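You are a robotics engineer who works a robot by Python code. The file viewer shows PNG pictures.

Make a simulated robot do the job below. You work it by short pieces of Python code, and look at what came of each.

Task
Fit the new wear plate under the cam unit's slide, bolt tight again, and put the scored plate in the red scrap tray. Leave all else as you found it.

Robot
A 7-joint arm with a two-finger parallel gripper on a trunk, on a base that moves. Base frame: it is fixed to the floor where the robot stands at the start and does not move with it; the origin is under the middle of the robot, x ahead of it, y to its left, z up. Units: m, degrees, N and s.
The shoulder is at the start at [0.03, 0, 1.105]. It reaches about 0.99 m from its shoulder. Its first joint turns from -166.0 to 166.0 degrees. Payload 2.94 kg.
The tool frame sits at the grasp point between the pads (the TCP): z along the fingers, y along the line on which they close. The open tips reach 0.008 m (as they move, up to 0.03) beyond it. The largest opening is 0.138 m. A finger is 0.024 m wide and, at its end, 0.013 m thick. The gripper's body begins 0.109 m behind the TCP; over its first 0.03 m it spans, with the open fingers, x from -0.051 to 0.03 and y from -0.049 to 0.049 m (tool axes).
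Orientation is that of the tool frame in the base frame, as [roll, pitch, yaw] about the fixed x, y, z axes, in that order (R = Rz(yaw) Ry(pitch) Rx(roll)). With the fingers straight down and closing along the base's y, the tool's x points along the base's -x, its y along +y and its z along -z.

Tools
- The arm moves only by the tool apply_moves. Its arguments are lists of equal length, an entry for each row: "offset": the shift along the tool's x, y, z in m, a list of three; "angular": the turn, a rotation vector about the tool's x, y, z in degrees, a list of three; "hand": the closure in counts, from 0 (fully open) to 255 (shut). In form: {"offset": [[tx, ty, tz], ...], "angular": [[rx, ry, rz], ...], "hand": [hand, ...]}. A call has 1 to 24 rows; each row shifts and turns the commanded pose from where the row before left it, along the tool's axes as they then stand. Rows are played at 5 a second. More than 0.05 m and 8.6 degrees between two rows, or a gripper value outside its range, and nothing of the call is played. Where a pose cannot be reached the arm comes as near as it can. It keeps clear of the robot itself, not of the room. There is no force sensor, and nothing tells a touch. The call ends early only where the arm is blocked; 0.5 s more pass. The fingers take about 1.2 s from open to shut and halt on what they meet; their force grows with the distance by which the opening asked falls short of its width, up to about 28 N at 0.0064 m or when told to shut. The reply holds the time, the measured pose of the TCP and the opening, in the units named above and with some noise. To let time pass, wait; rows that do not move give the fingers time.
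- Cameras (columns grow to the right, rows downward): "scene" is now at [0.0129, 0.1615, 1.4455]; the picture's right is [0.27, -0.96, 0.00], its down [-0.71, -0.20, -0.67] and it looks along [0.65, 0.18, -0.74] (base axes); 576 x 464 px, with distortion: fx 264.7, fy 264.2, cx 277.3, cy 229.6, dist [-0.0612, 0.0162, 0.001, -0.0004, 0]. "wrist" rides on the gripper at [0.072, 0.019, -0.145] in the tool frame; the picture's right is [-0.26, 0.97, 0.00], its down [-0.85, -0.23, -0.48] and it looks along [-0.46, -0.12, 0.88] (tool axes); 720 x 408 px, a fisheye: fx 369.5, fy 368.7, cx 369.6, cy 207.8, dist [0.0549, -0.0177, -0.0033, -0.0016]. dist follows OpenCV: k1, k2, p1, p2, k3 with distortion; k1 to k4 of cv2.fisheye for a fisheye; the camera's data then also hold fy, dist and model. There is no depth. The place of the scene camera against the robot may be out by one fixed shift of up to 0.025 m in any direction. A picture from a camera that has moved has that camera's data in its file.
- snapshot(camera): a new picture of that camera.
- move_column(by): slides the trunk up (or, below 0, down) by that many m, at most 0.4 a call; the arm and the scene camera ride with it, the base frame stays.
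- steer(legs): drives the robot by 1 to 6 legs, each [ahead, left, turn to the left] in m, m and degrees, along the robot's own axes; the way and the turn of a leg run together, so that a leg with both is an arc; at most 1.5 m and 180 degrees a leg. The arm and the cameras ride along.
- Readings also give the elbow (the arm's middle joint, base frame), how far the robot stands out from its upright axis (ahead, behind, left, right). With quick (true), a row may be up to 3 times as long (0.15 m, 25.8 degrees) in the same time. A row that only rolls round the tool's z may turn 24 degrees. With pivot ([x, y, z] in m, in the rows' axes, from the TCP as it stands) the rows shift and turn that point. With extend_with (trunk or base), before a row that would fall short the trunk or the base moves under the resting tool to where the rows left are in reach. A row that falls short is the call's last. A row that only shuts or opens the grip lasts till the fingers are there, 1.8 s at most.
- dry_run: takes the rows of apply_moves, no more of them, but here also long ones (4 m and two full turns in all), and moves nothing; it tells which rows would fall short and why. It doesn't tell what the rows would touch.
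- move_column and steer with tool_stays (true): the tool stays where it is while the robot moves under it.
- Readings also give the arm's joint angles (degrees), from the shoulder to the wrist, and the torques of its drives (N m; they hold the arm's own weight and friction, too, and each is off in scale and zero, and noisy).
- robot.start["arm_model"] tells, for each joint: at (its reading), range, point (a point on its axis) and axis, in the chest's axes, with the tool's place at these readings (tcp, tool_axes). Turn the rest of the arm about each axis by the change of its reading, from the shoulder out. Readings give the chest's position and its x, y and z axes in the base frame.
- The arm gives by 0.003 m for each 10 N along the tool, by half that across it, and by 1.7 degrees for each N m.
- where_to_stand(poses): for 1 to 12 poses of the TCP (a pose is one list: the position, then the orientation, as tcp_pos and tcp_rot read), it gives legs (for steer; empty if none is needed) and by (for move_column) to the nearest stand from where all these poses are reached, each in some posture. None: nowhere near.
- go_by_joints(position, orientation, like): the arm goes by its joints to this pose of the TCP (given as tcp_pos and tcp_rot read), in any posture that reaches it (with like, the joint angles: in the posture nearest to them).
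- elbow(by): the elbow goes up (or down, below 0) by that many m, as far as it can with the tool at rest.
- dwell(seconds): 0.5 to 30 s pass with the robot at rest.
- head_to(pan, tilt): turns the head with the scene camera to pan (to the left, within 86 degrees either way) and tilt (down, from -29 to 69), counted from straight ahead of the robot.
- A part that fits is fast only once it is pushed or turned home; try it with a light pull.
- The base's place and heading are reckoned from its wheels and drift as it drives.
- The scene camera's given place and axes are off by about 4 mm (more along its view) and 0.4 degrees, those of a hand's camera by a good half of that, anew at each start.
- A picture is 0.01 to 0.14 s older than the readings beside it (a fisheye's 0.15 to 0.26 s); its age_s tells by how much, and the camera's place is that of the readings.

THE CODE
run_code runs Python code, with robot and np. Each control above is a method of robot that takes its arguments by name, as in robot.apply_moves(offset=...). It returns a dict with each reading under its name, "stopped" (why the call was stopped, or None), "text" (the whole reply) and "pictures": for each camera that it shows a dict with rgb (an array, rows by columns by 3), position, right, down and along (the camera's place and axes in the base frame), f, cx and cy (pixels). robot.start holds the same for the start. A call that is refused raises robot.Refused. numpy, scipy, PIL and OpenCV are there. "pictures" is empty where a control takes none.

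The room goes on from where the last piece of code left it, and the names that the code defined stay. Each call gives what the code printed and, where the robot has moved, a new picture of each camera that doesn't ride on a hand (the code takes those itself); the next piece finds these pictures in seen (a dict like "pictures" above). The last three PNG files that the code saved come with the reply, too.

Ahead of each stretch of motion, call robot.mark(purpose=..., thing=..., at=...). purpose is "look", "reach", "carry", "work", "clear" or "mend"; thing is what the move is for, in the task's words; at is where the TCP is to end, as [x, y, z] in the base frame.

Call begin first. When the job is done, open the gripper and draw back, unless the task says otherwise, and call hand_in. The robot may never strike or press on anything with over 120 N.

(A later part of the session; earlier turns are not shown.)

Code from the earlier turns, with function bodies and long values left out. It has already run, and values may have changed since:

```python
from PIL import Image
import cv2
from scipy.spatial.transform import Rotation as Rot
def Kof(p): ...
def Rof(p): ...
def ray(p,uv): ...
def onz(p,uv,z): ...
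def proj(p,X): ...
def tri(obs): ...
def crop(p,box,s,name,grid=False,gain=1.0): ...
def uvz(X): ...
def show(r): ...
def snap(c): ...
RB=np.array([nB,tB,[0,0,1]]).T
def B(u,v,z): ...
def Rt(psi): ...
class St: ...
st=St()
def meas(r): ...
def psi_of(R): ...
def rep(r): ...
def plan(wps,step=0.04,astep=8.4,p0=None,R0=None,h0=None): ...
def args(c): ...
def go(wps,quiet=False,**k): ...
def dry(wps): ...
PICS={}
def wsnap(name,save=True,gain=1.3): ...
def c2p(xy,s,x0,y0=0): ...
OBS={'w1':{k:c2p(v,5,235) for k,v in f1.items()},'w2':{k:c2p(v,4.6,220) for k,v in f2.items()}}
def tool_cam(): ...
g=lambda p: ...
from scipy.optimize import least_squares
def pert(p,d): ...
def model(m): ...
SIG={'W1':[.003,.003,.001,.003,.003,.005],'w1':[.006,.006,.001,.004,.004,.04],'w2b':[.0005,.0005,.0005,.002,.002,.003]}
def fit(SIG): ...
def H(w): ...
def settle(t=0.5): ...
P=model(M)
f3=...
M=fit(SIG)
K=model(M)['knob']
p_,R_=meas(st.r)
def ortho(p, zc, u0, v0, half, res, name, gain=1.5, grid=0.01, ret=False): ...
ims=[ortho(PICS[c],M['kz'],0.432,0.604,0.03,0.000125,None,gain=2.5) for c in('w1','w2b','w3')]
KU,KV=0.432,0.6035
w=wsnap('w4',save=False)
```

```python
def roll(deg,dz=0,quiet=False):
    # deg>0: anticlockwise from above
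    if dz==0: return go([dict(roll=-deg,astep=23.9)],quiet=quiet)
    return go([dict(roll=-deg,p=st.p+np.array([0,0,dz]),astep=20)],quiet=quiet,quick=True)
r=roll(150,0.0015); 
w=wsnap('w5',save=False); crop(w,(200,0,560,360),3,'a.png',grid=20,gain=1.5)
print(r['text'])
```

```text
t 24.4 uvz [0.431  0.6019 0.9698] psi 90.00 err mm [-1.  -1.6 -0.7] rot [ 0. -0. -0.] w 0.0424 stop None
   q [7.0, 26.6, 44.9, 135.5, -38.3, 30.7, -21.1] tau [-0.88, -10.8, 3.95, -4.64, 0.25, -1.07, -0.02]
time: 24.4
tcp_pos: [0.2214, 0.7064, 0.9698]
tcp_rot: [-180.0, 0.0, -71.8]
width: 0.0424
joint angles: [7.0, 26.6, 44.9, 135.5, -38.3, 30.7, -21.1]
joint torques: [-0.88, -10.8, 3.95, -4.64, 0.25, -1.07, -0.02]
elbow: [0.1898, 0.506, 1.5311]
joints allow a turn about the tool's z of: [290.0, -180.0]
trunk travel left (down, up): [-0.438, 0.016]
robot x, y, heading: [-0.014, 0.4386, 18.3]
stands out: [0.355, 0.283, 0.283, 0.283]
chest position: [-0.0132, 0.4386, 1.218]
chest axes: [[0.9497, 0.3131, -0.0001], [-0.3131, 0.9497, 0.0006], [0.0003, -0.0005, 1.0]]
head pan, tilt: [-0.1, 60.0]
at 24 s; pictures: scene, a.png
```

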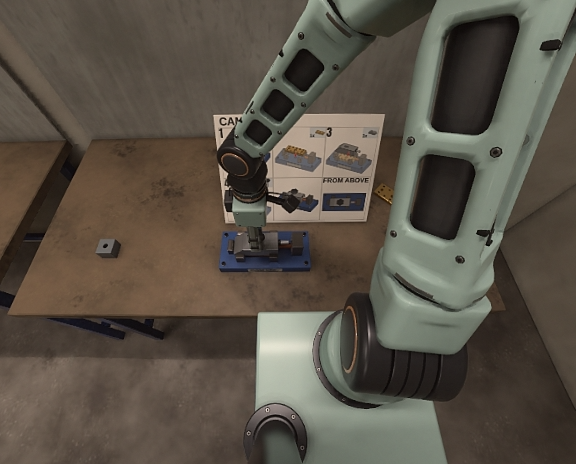

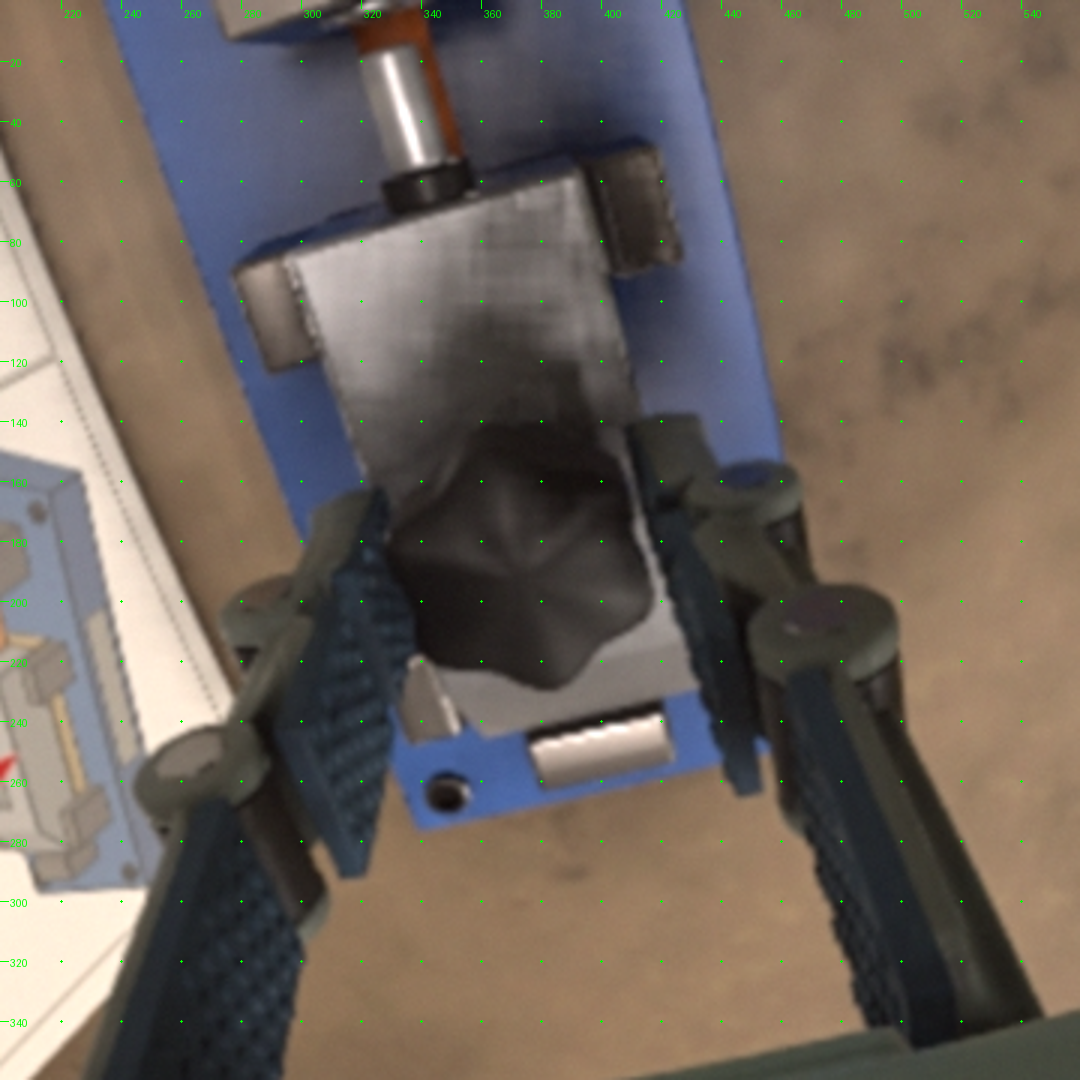

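```python
r=roll(150,0.003); rep(settle())
w=wsnap('w6',save=False); crop(w,(200,0,560,360),3,'a.png',grid=20,gain=1.5)
print(r['text'])
```

```text
t 26.5 uvz [0.4303 0.6027 0.9703] psi -119.90 err mm [-1.7 -0.8 -3.2] rot [ 0.12 -0.19  0.1 ] w 0.0424 stop None
   q [28.5, 48.1, 73.6, 135.7, -66.3, 51.2, -147.5] tau [-0.66, -11.77, 8.24, -2.97, 0.45, -0.63, 0.0]
t 27.0 uvz [0.4303 0.6027 0.9703] psi -119.90 err mm [-1.7 -0.8 -3.2] rot [ 0.12 -0.19  0.1 ] w 0.0424 stop None
   q [28.5, 48.1, 73.6, 135.7, -66.3, 51.2, -147.6] tau [-0.2, -11.11, 8.08, -3.49, 0.55, -0.63, -0.03]
time: 26.5
tcp_pos: [0.2205, 0.7069, 0.9703]
tcp_rot: [179.9, -0.2, 78.3]
width: 0.0424
joint angles: [28.5, 48.1, 73.6, 135.7, -66.3, 51.2, -147.5]
joint torques: [-0.66, -11.77, 8.24, -2.97, 0.45, -0.63, 0.0]
elbow: [0.2874, 0.4307, 1.4494]
joints allow a turn about the tool's z of: [360.0, -30.0]
trunk travel left (down, up): [-0.438, 0.016]
robot x, y, heading: [-0.014, 0.4386, 18.3]
stands out: [0.383, 0.283, 0.283, 0.283]
chest position: [-0.0133, 0.4385, 1.2174]
chest axes: [[0.9497, 0.3131, -0.0007], [-0.3131, 0.9497, -0.0001], [0.0007, 0.0003, 1.0]]
head pan, tilt: [-0.1, 60.0]
at 27 s; pictures: scene, a.png
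```

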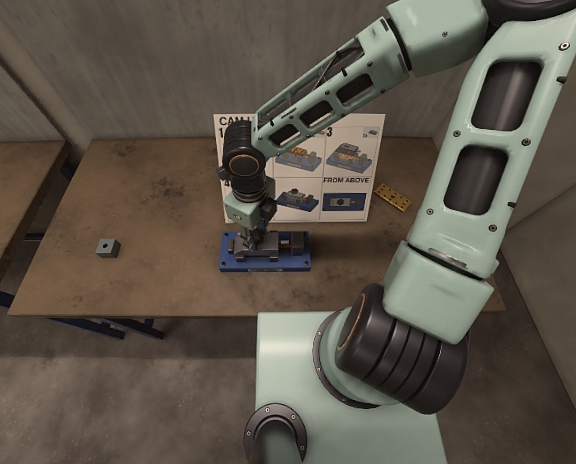

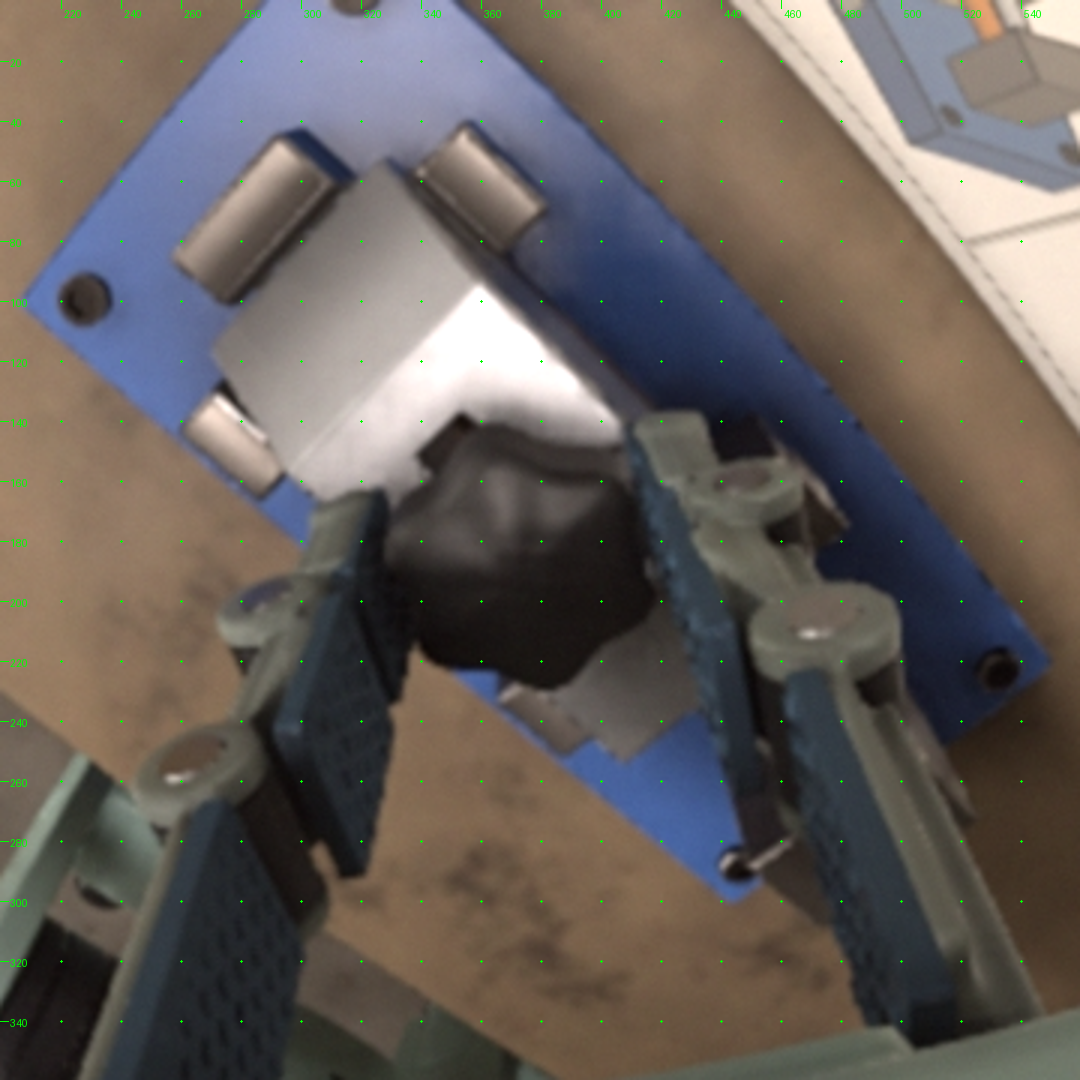

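```python
def stroke(z,deg=360,lead=0.0035):
    go([dict(p=B(KU,KV,z),h=H(0.058),n=1),dict(n=1),dict(roll=deg,astep=24)],quiet=True)
    r=go([dict(h=255,n=1)])
    n=int(np.ceil(deg/24))
    r=go([dict(roll=-deg,p=st.p+np.array([0,0,lead]),n=n)],quick=True)
    return r
KU,KV=0.4318,0.6033
r=stroke(0.9705)
w=wsnap('w7',save=False); crop(w,(200,0,560,360),3,'a.png',grid=20,gain=1.5)
```

```text
t 31.8 uvz [0.4314 0.6037 0.9709] psi -119.80 err mm [-0.4  0.4  0.4] rot [0.36 0.02 0.2 ] w 0.0426 stop None
   q [-39.5, 19.8, -7.0, 135.6, 6.4, 24.7, 147.1] tau [-0.8, -11.56, -0.05, -2.67, 0.09, 0.43, 0.18]
t 35.2 uvz [0.4312 0.6033 0.9703] psi -119.90 err mm [-0.6  0.  -3.7] rot [ 0.17 -0.1   0.1 ] w 0.0426 stop None
   q [28.5, 48.2, 73.7, 135.6, -66.3, 51.3, -147.6] tau [-0.19, -10.85, 6.24, -2.94, 0.4, -0.24, 0.04]
at 35 s; pictures: scene, a.png
```

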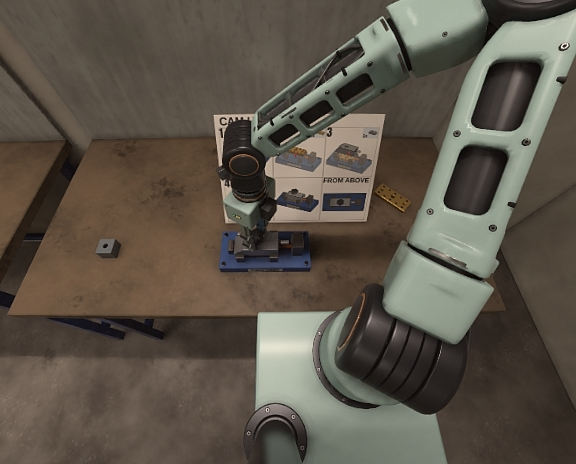

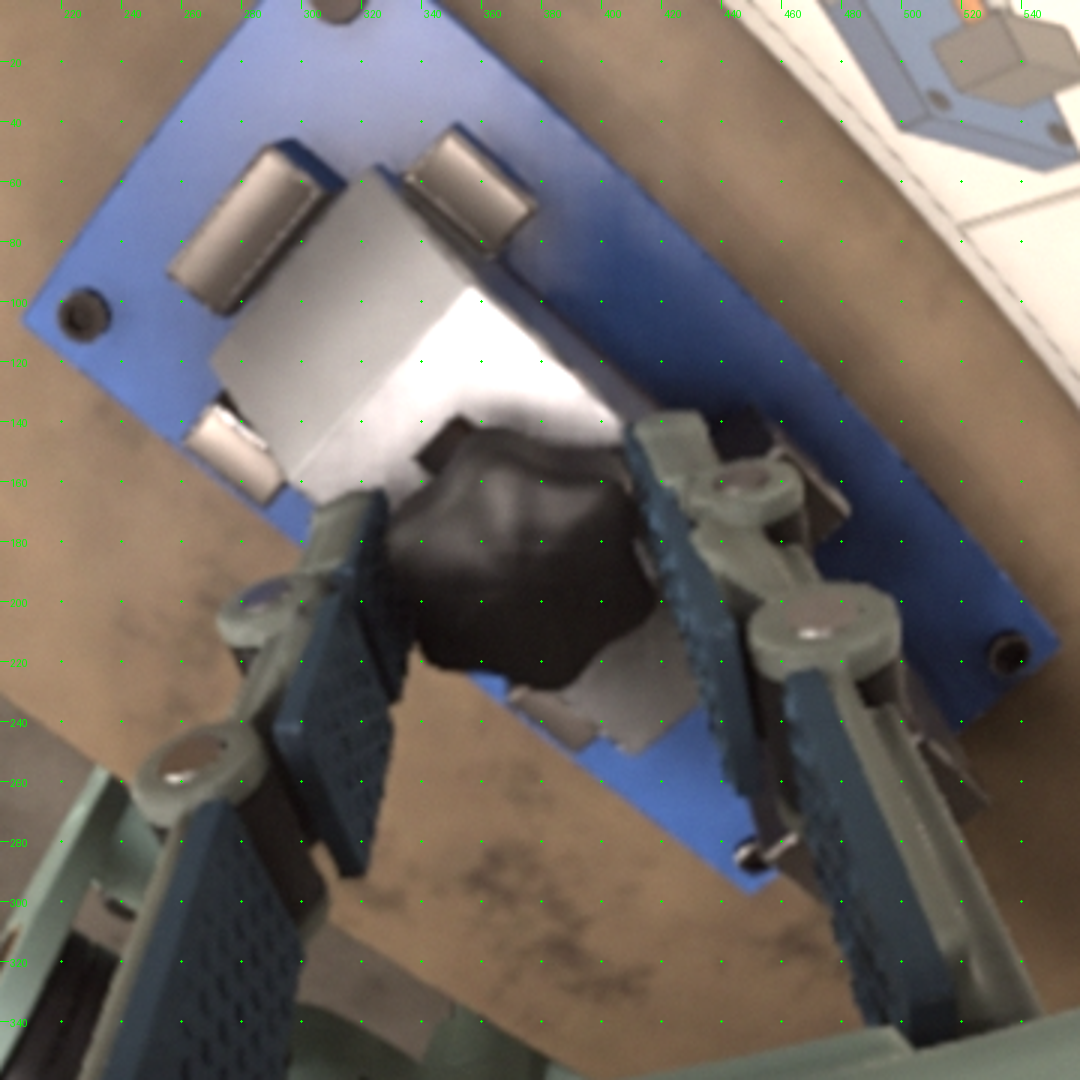

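```python
robot.mark(purpose='work',thing='bolt of the cam unit (light pull)',at=(st.p+[0,0,0.003]).tolist())
r=go([dict(p=st.p+np.array([0,0,0.003]),n=1),dict(n=2)])
w=wsnap('w8',save=False); crop(w,(200,0,560,360),3,'a.png',grid=20,gain=1.5)
def pnp(p,obs,P):
    ks=[k for k in obs if k in P]
    f=lambda d:((proj(pert(p,d),[P[k] for k in ks])-np.array([obs[k] for k in ks]))/0.5).ravel()
    s=least_squares(lambda d:np.r_[f(d),d/np.array([.01,.01,.01,.004,.004,.02])],np.zeros(6),x_scale=.001)
    return s.x,np.sqrt(np.mean(s.fun**2))
```

```text
t 35.9 uvz [0.4312 0.6033 0.9703] psi -119.90 err mm [-0.6  0.  -6.7] rot [ 0.17 -0.1   0.1 ] w 0.0426 stop None
   q [28.6, 48.0, 73.8, 135.7, -66.2, 51.2, -147.6] tau [-0.4, -12.3, 7.75, -3.47, 0.48, -0.03, 0.08]
at 36 s; pictures: scene, a.png
```

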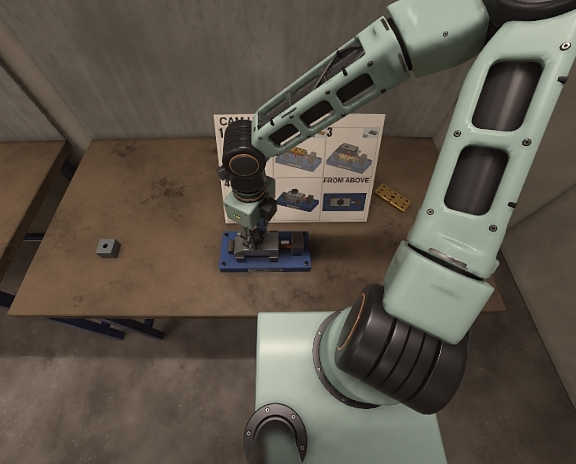

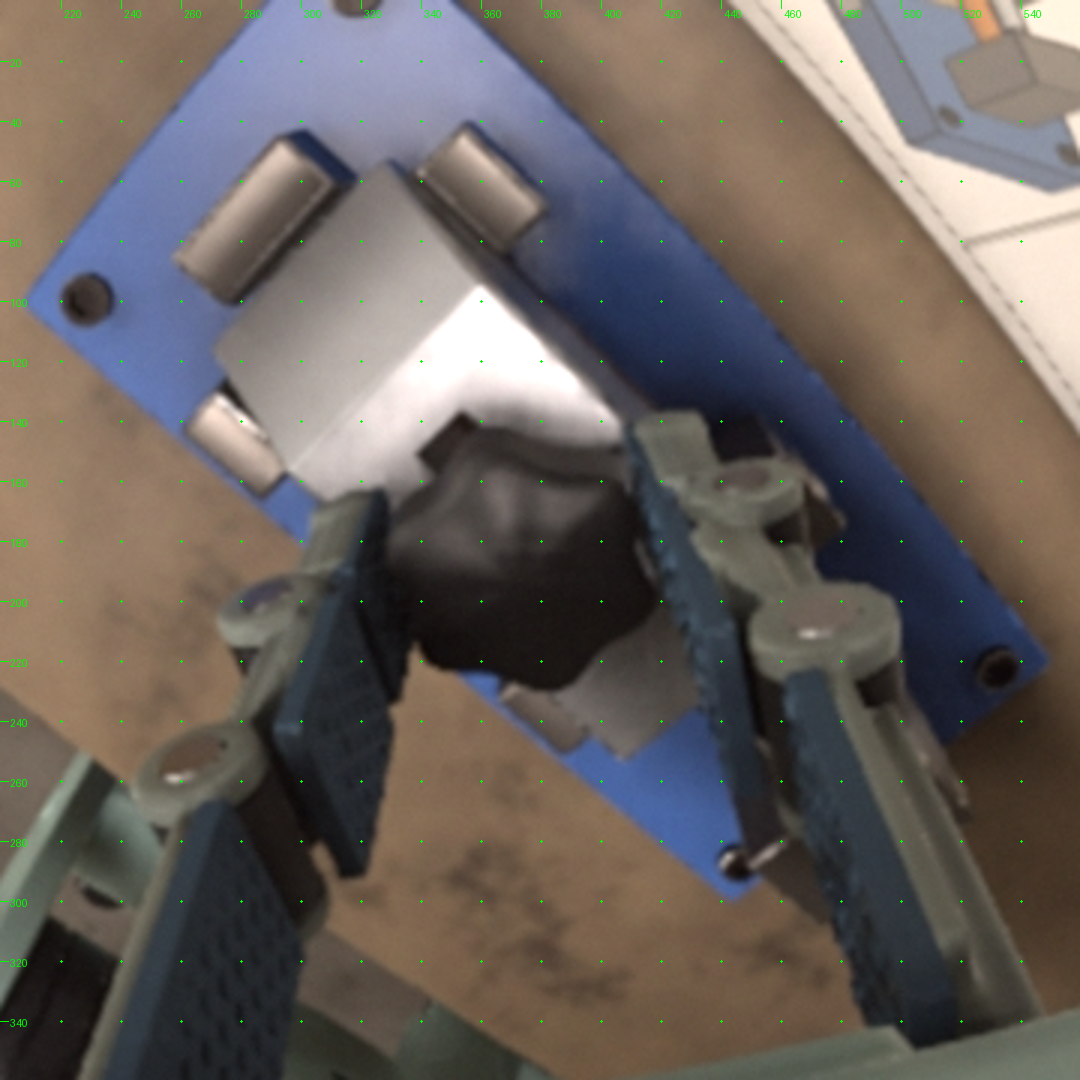

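```python
def reg(pref,p,pts3):
    # track points of the unit from a reference picture into p, and refine p's pose
    a=proj(pref,pts3).astype(np.float32).reshape(-1,1,2); b=proj(p,pts3).astype(np.float32).reshape(-1,1,2)
    n,ok,_=cv2.calcOpticalFlowPyrLK(g(pref),g(p),a,b.copy(),winSize=(17,17),maxLevel=1,flags=cv2.OPTFLOW_USE_INITIAL_FLOW)
    n=n.reshape(-1,2)
    f=lambda d:((proj(pert(p,d),pts3)-n)/0.3).ravel()
    s=least_squares(lambda d:np.r_[f(d),d/np.array([.01,.01,.01,.004,.004,.02])],np.zeros(6),x_scale=.001,loss='soft_l1')
    print('d',RB.T@s.x[:3]*1000,np.degrees(s.x[3:]),'res',np.round(np.abs(f(s.x)).reshape(-1,2).max(1)*.3,1))
    return pert(p,s.x)
P=model(M); ref=PICS['w3']
pts=[P[k] for k in('cFL','sFL','cFR','cBR','rB','lB','lF','tFR')]+list(onz(ref,[c2p(a,3.6,200) for a in[(210,297),(667,253),(350,155),(217,503)]],0.915))
pts=np.array(pts)
ims=[ortho(ref,M['kz'],0.432,0.604,0.03,0.000125,None,gain=2.5)]
for c in('w6','w8'):
    q=reg(ref,PICS[c],pts); PICS[c+'r']=q; ims.append(ortho(q,M['kz'],0.432,0.604,0.03,0.000125,None,gain=2.5))
Image.fromarray(np.hstack(ims)).save('a.png')
```

```text
d [ 1.8193 -0.2475 -0.6331] [-0.0607  0.5413  0.0415] res [  0.1   0.5   0.5 143.4   0.3   0.4   1.6 103.6   0.6   0.1   0.1   0.6]
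d [ 4.3171 -0.9168 -1.8835] [-0.0071  1.2738  0.1281] res [  4.9   1.4   0.6 139.6   0.7   0.6   1.5 103.2   0.7   0.5   0.1   0.5]
at 36 s; pictures: a.png
```

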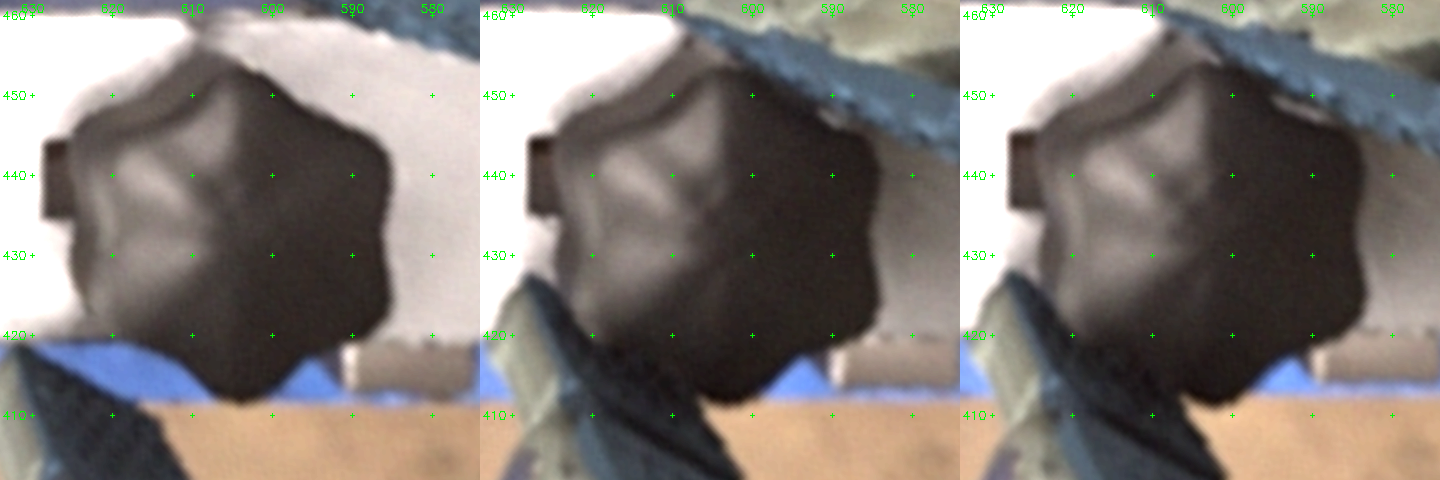

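```python
robot.mark(purpose='work',thing='bolt of the cam unit (unscrew)',at=B(KU,KV,0.976).tolist())
r=stroke(0.972,lead=0.005); rep(settle())
w=wsnap('w9',save=False); crop(w,(200,0,560,360),3,'a.png',grid=20,gain=1.5)
```

```text
t 40.9 uvz [0.4306 0.6041 0.9713] psi -120.10 err mm [-1.2  0.8 -0.7] rot [ 0.48 -0.16 -0.1 ] w 0.0427 stop None
   q [-38.0, 19.5, -5.4, 135.7, 5.0, 24.6, 148.6] tau [-1.04, -12.1, 1.39, -4.0, 0.4, 0.26, 0.11]
t 44.4 uvz [0.4323 0.6035 0.9729] psi -119.90 err mm [ 0.5  0.2 -4.1] rot [ 0.43 -0.25  0.1 ] w 0.0427 stop None
   q [29.0, 48.7, 74.4, 135.7, -66.7, 51.9, -147.4] tau [-0.33, -12.83, 7.25, -4.02, 0.01, -0.05, 0.1]
t 44.9 uvz [0.4323 0.6035 0.9729] psi -119.90 err mm [ 0.5  0.2 -4.1] rot [ 0.35 -0.2   0.1 ] w 0.0427 stop None
   q [29.0, 48.7, 74.4, 135.7, -66.7, 51.9, -147.3] tau [-0.15, -12.68, 7.57, -3.77, 0.41, -0.24, 0.15]
at 45 s; pictures: scene, a.png
```

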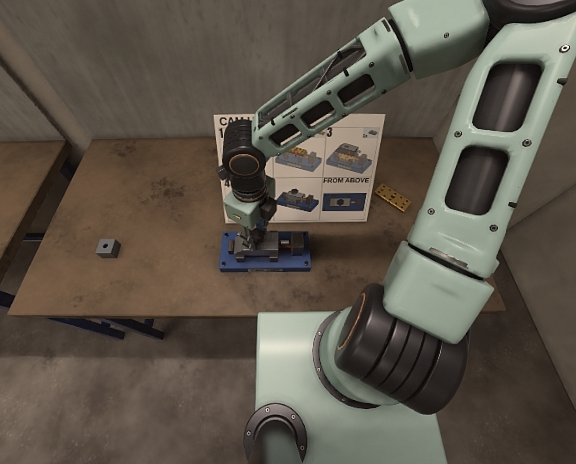

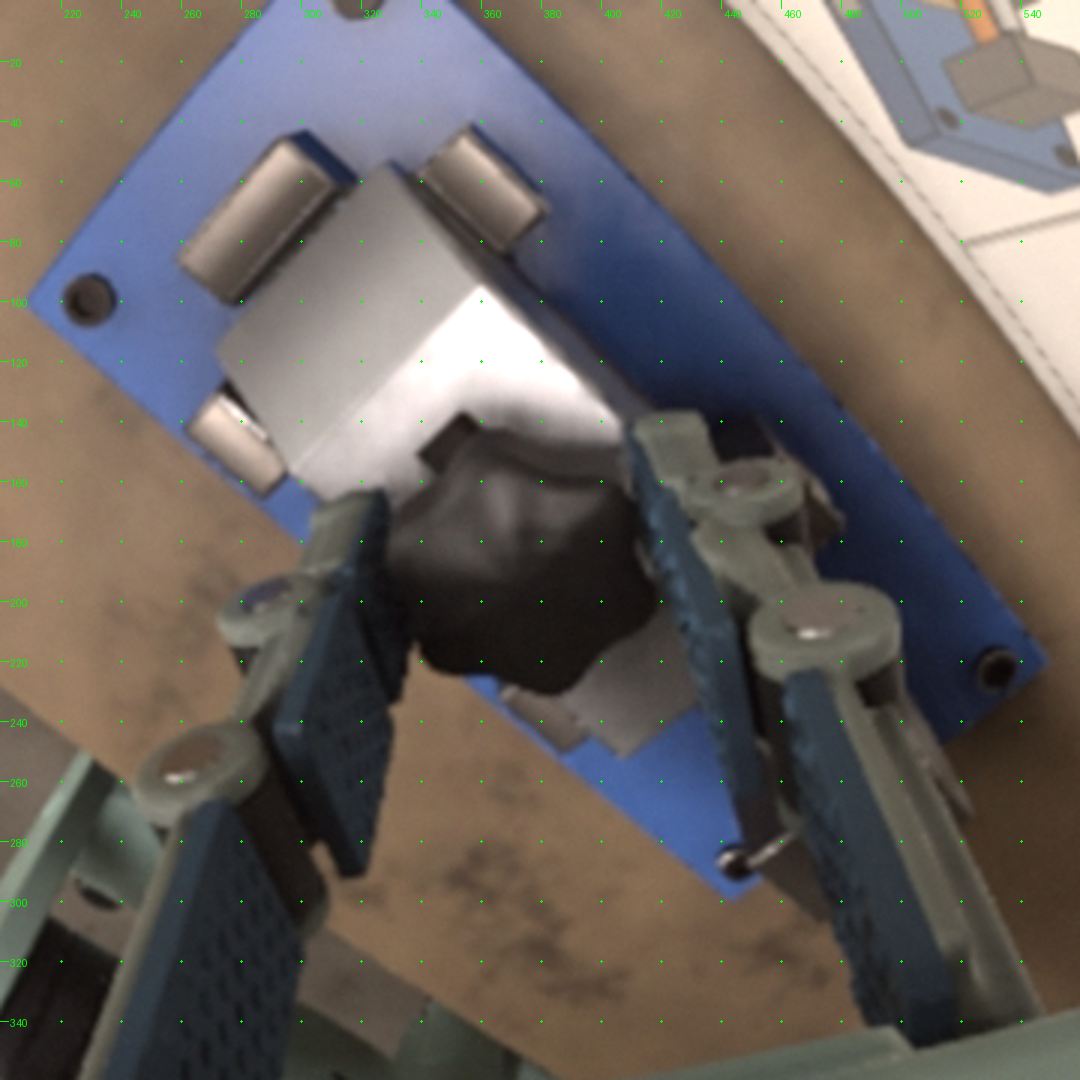

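```python
r=stroke(0.9738,lead=0.005)
w=wsnap('w10',save=False); crop(w,(200,0,560,360),2,'a.png',grid=20,gain=1.5)
```

```text
t 49.7 uvz [0.4303 0.6039 0.9716] psi -120.00 err mm [-1.5  0.6 -2.2] rot [ 0.17 -0.1  -0.  ] w 0.0424 stop None
   q [-37.8, 19.3, -5.0, 135.5, 4.0, 25.1, 149.6] tau [-0.68, -11.81, 0.39, -2.6, 0.2, 0.47, 0.14]
t 53.1 uvz [0.4309 0.6034 0.9743] psi -119.90 err mm [-0.9  0.1 -4.5] rot [ 0.12 -0.19  0.1 ] w 0.0424 stop None
   q [28.9, 48.5, 74.5, 135.6, -66.3, 52.1, -147.4] tau [0.18, -11.97, 7.87, -3.78, 0.05, -0.3, 0.03]
at 53 s; pictures: scene, a.png
```

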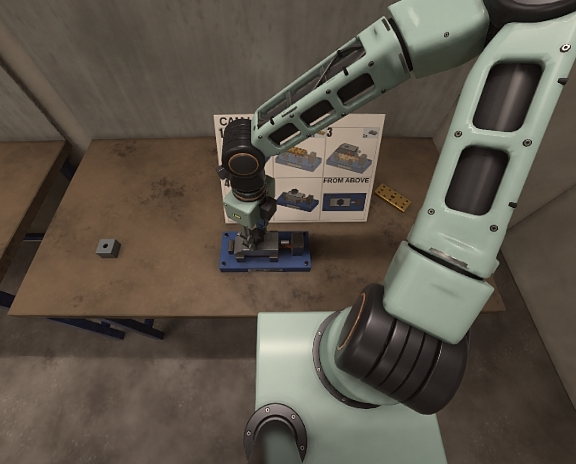

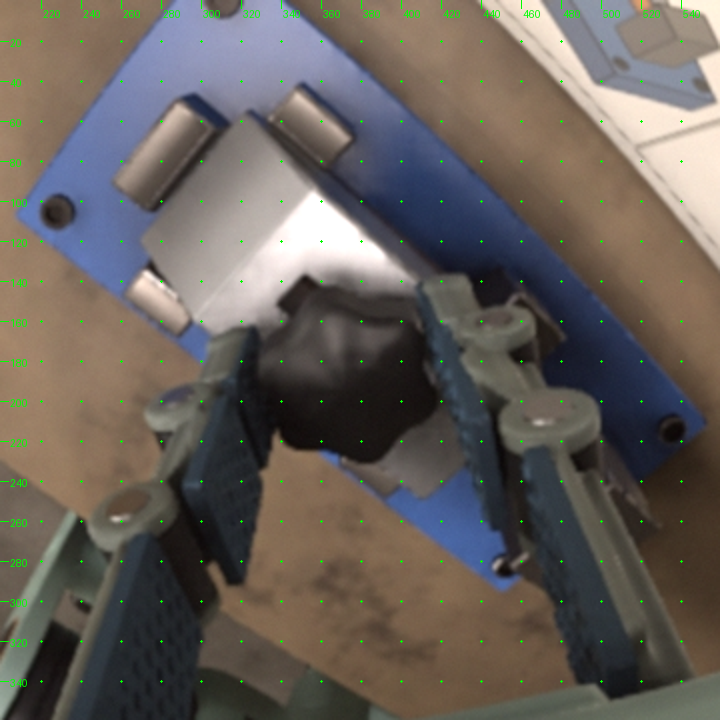

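```python
r=stroke(0.9748,lead=0.005)
w=wsnap('w11',save=False); crop(w,(200,0,560,360),2,'a.png',grid=20,gain=1.5)
```

```text
t 58.1 uvz [0.4312 0.6042 0.9728] psi -119.80 err mm [-0.6  0.9 -2. ] rot [ 0.43 -0.25  0.2 ] w 0.0424 stop None
   q [-37.8, 19.0, -5.1, 135.7, 4.5, 25.0, 148.8] tau [-0.9, -11.54, 0.34, -2.6, 0.1, 0.42, 0.12]
t 61.6 uvz [0.4298 0.605  0.9763] psi -119.50 err mm [-2.   1.7 -3.5] rot [ 0.4  -0.11  0.5 ] w 0.0424 stop None
   q [29.6, 48.7, 75.5, 135.7, -65.9, 52.5, -148.1] tau [0.68, -10.65, 5.39, -3.35, -0.05, -0.06, 0.06]
at 62 s; pictures: scene, a.png
```

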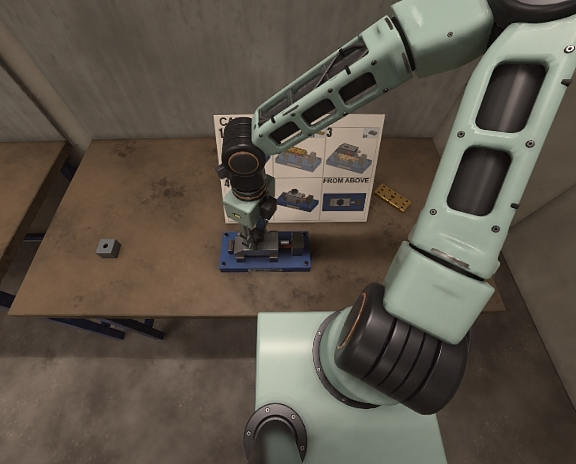

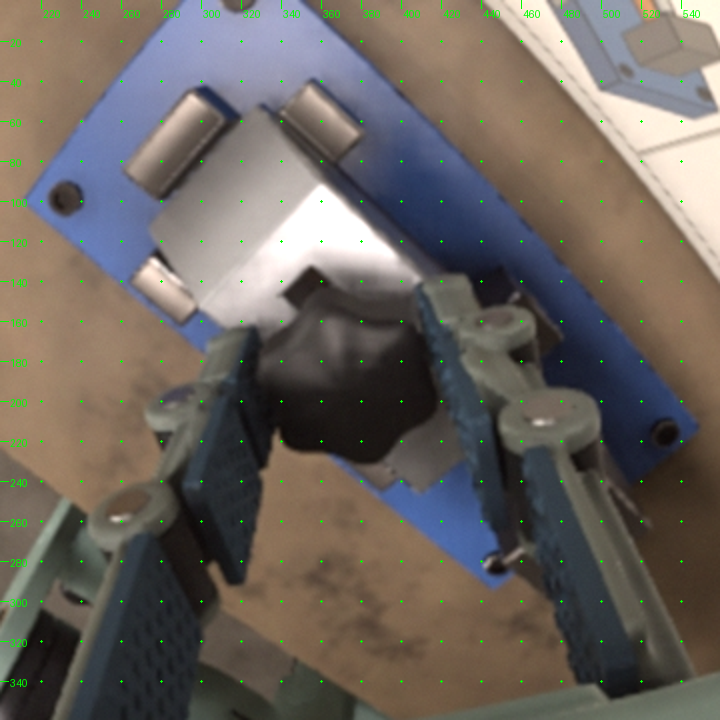

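```python
robot.mark(purpose='carry',thing='bolt of the cam unit',at=B(KU,KV,1.06).tolist())
r=go([dict(p=st.p+np.array([0,0,0.005]),n=1),dict(n=1)])
```

```text
t 62.1 uvz [0.4293 0.604  0.9809] psi -119.70 err mm [-2.5  0.7 -3.9] rot [ 0.4  -0.11  0.3 ] w 0.0424 stop None
   q [30.3, 48.2, 76.4, 135.6, -65.0, 52.8, -148.5] tau [0.02, -11.1, 5.48, -3.22, 0.04, 0.03, 0.1]
at 62 s; pictures: scene
```

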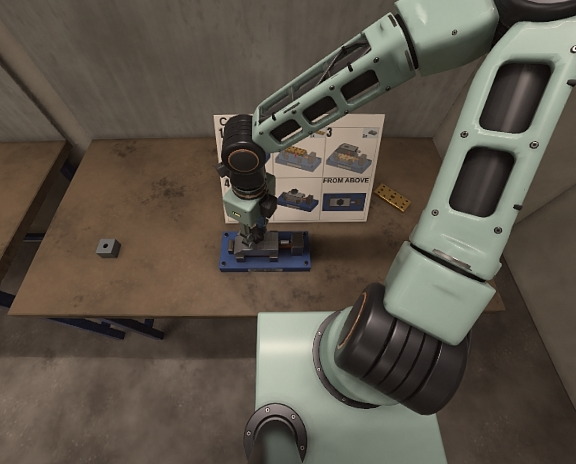

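```python
def rebase(r=None,k=1.0):
    p,R=meas(r or st.r); st.p=st.p+k*(p-st.p); st.R=Rot.from_rotvec(k*(R*st.R.inv()).as_rotvec())*st.R
rebase()
r=go([dict(p=B(0.4312,0.6035,0.995),R=Rt(-120),n=1),dict(p=B(0.4312,0.6035,1.06),n=3),dict(n=1)])
S5=snap('scene')
crop(S5,(205,200,325,285),10,'a.png',grid=10,gain=1.5)
crop(S5,(85,228,135,268),20,'b.png',grid=5,gain=1.5)
w=wsnap('w12',save=False); crop(w,(200,0,560,360),3,'c.png',grid=20,gain=1.5)
```

```text
t 63.5 uvz [0.4327 0.6027 1.0609] psi -120.20 err mm [ 1.5 -0.8  0.9] rot [-0.09  0.05 -0.2 ] w 0.0424 stop None
   q [39.5, 43.8, 91.6, 132.0, -51.7, 62.2, -156.5] tau [0.13, -8.63, 5.27, -4.9, -0.07, -0.02, 0.13]
at 63 s; pictures: scene, a.png, b.png, c.png
```

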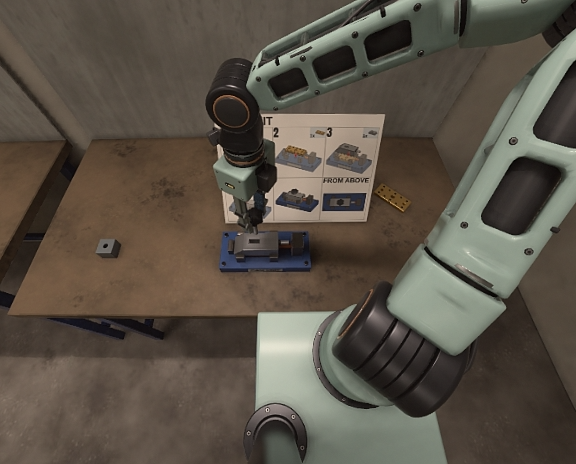

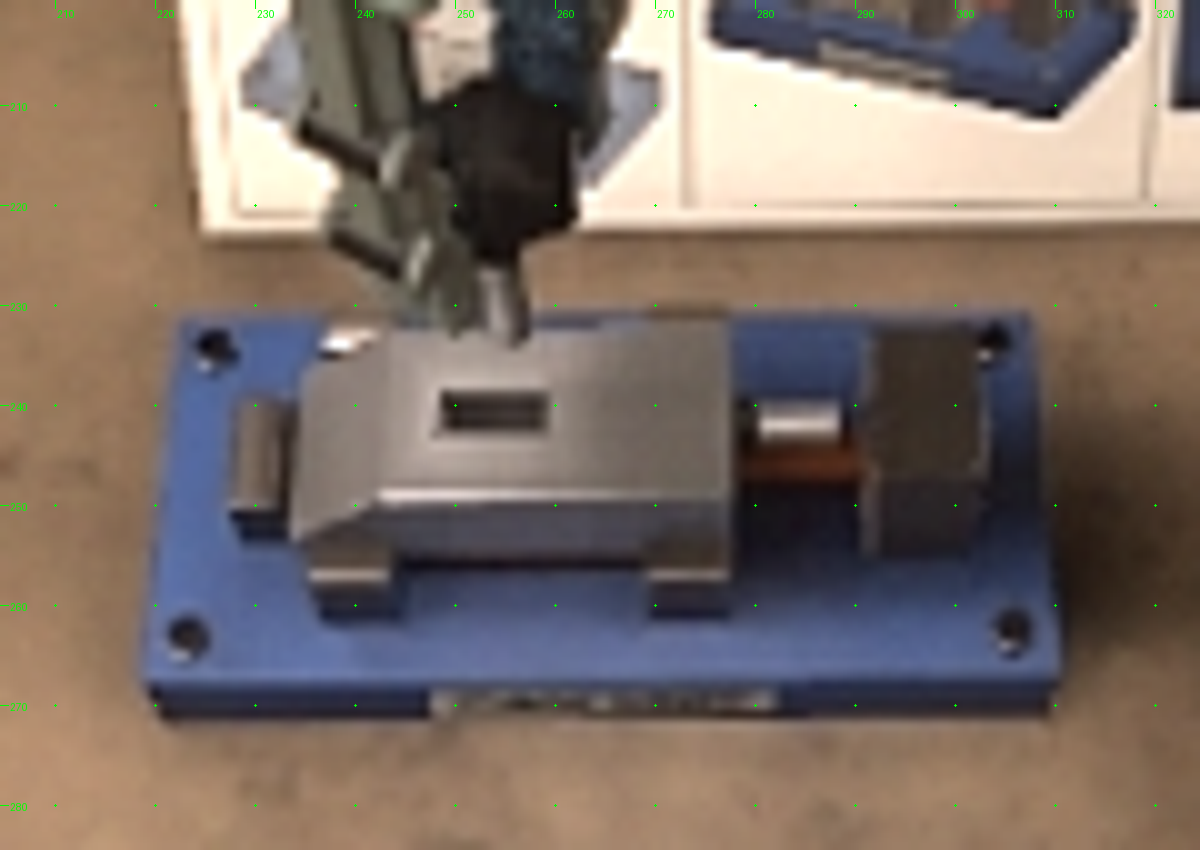

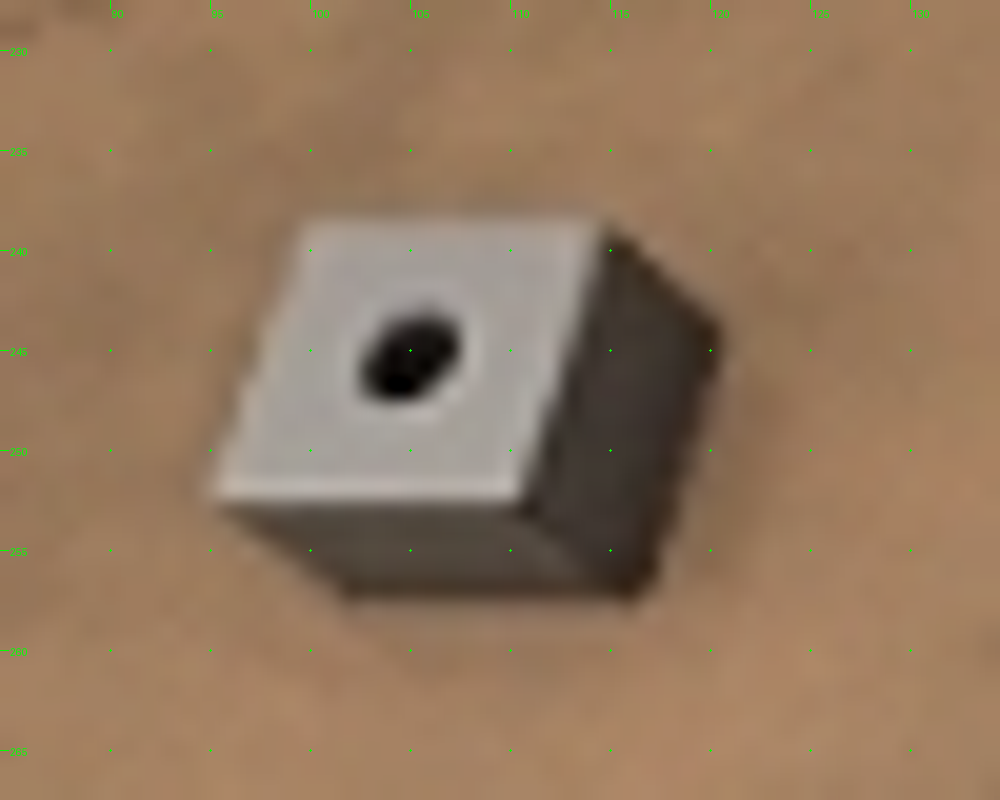

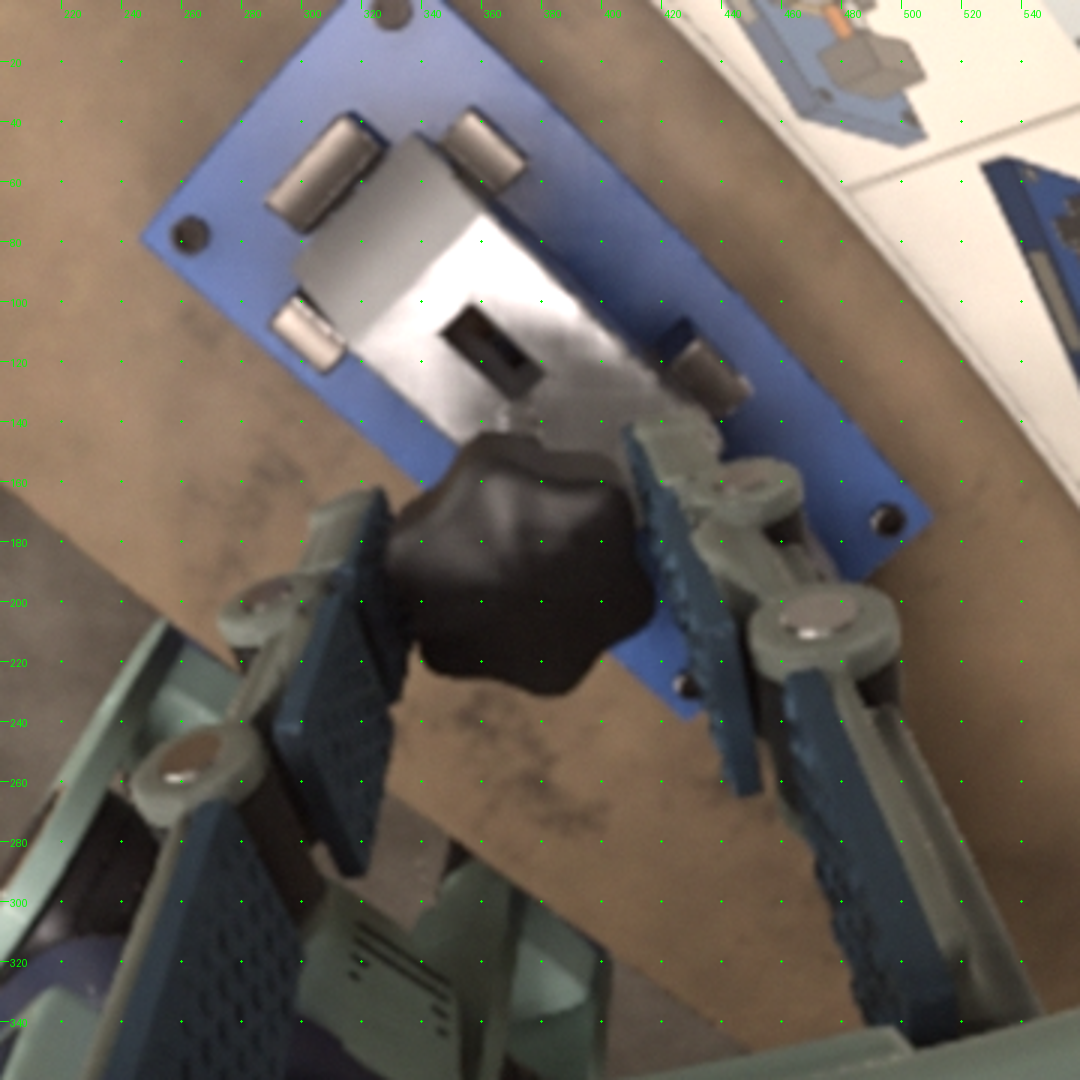

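```python
f12={'cFL':(140,239),'sFL':(190,235),'cFR':(686,720),'cBR':(935,518),'sBR':(888,521),'rF':(347,343),'rB':(483,212),'lF':(293,268),'lB':(413,134),'sBL':(392,11)}
OBS['w12']={k:c2p(v,3,200) for k,v in f12.items()}
SIG['w12']=[.001,.001,.0007,.003,.003,.004]
M=fit(SIG); P=model(M)
fs={'cBL':(178,315),'cBR':(1035,313),'cFL':(141,682),'cFR':(1065,676),'sBL':(215,348),'sFL':(187,638),'sFR':(1012,630),'sBR':(990,340),'tFR':(733,499),'rF':(380,501)}
os_={k:c2p(v,10,205,200) for k,v in fs.items()}
s=least_squares(lambda d:np.r_[((proj(pert(S5,d),[P[k] for k in os_])-np.array(list(os_.values())))/0.3).ravel(),d/np.array([.012,.012,.012,.005,.005,.005])],np.zeros(6),x_scale=.001)
DS=s.x; print(RB.T@DS[:3],np.degrees(DS[3:]),np.sqrt(np.mean(s.fun**2)))
S5c=pert(S5,DS)
for z in (0.86,0.865,0.87): print(z,uvz(onz(S5c,[c2p((160,720),10,205,200),c2p((1050,716),10,205,200)],z)),uvz(onz(S5c,[c2p((650,602),20,85,228),c2p((345,602),20,85,228),c2p((725,328),20,85,228)],z)))
for z in (0.895,0.9,0.905): print(z,uvz(onz(S5c,[c2p(a,20,85,228) for a in[(522,502),(208,502),(607,220),(410,358)]],z)))
for z in (0.96,0.97,0.98): print('tip',uvz(onz(S5c,[c2p((512,335),10,205,200)],z)))
print('slot',uvz(onz(PICS['w12'],[c2p(a,3,200) for a in[(440,334),(471,302),(546,372),(515,403)]],M['zs'])))
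crop(PICS['w12'],(340,95,400,165),14,'a.png',grid=5,gain=1.5)
```

```text
{'u0': (0.4319, 0.0006), 'v0': (0.5827, 0.0008), 'yaw': (0.0018, 0.0019), 'zb': (0.8882, 0.0024), 'Lb': (0.1187, 0.001), 'Wb': (0.0541, 0.0005), 'ins': (0.0112, 0.0002), 'zs': (0.9331, 0.002), 'su': (-0.0002, 0.0001), 'sw': (0.0241, 0.0002), 'tv': (-0.0341, 0.0004), 'rv': (0.0535, 0.0005), 'lv': (0.0789, 0.0007), 'zl': (0.9113, 0.0023), 'ku': (-0.0003, 0.0003), 'kv': (0.0208, 0.0004), 'kz': (0.9631, 0.0019), 'dz': (0.9395, 0.0019), 'dw': (0.0212, 0.0002), 'dv': (-0.0699, 0.0007), 'dv2': (-0.0966, 0.0009)}
[[-0.0011 -0.0009 -0.0007 -0.0031 -0.0004  0.0005]
 [ 0.0002 -0.0017 -0.001   0.0006 -0.0007  0.0024]
 [-0.0001  0.0001 -0.0001  0.0005  0.0005 -0.0011]
 [ 0.0002 -0.0001  0.0002 -0.0011  0.0001  0.0007]
 [-0.0003  0.0002  0.0006  0.0021  0.0023  0.0006]]
rms 0.9661920818826886
[-0.0002 -0.0039 -0.0129] [-0.1255  0.1541 -0.3367] 0.808620749482485
0.86 [[0.3774 0.7013 0.86  ]
 [0.3773 0.4636 0.86  ]] [[0.4185 0.9967 0.86  ]
 [0.4185 1.041  0.86  ]
 [0.4613 0.9983 0.86  ]]
0.865 [[0.3755 0.7002 0.865 ]
 [0.3753 0.4643 0.865 ]] [[0.4163 0.9934 0.865 ]
 [0.4163 1.0373 0.865 ]
 [0.4588 0.9949 0.865 ]]
0.87 [[0.3736 0.6991 0.87  ]
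 [0.3734 0.4649 0.87  ]] [[0.4141 0.9901 0.87  ]
 [0.4141 1.0337 0.87  ]
 [0.4563 0.9916 0.87  ]]
0.895 [[0.4176 0.9955 0.895 ]
 [0.4177 1.0393 0.895 ]
 [0.4604 0.9966 0.895 ]
 [0.4392 1.018  0.895 ]]
0.9 [[0.4153 0.992  0.9   ]
 [0.4153 1.0355 0.9   ]
 [0.4577 0.9931 0.9   ]
 [0.4367 1.0143 0.9   ]]
0.905 [[0.4129 0.9885 0.905 ]
 [0.413  1.0316 0.905 ]
 [0.455  0.9896 0.905 ]
 [0.4342 1.0106 0.905 ]]
tip [[0.4391 0.6023 0.96  ]]
tip [[0.4335 0.6014 0.97  ]]
tip [[0.428  0.6005 0.98  ]]
slot [[0.4268 0.6212 0.9331]
 [0.4381 0.6213 0.9331]
 [0.4384 0.5952 0.9331]
 [0.427  0.595  0.9331]]
at 63 s; pictures: a.png
```

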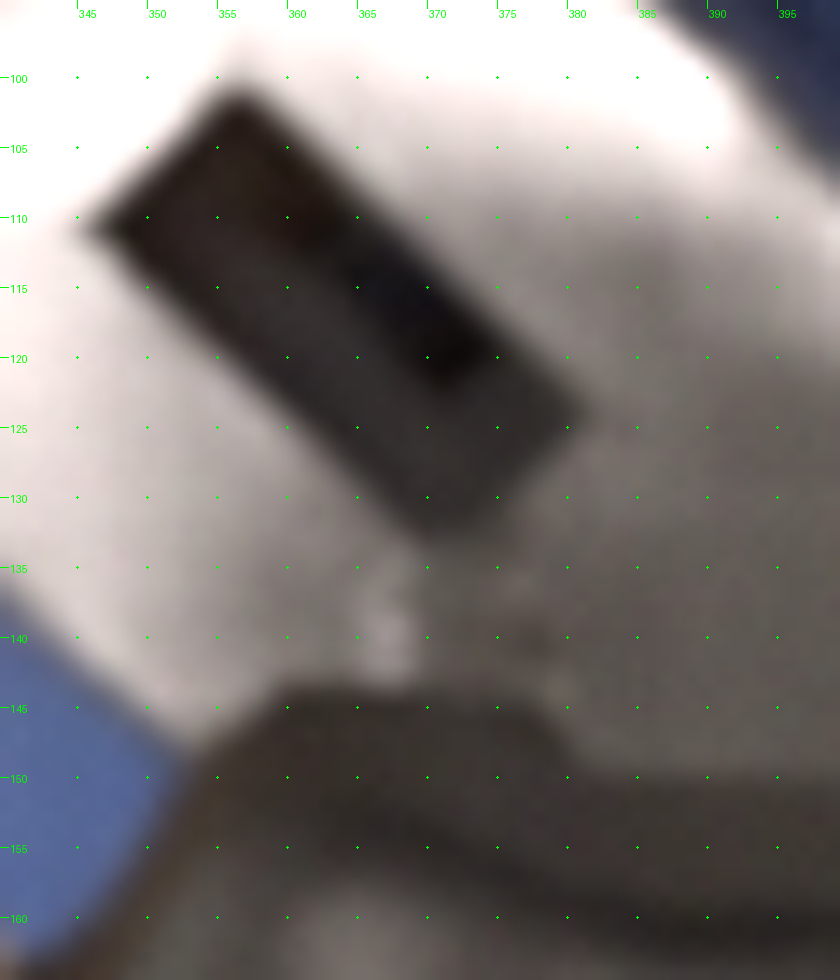

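```python
rebase(k=0.8)
robot.mark(purpose='carry',thing='bolt to its rest block',at=B(0.439,1.017,0.96).tolist())
wp=[dict(p=B(0.434,0.76,1.06),R=Rt(165),n=9),dict(p=B(0.439,1.017,1.02),R=Rt(65),n=12),dict(n=2)]
print(dry(wp)['text'])
r=go(wp)
w=wsnap('w13',save=False); crop(w,(290,60,450,220),7,'a.png',grid=10,gain=1.5)
```

```text
every row is in reach
t 68.3 uvz [0.4387 1.0185 1.0212] psi 64.90 err mm [-0.3  1.5  1.2] rot [ 0.31  0.19 -0.1 ] w 0.0424 stop None
   q [-51.1, 60.2, 30.7, 53.5, -27.5, 72.0, 11.7] tau [0.69, -25.07, 3.33, -7.28, 0.02, 0.04, 0.06]
at 68 s; pictures: scene, a.png
```

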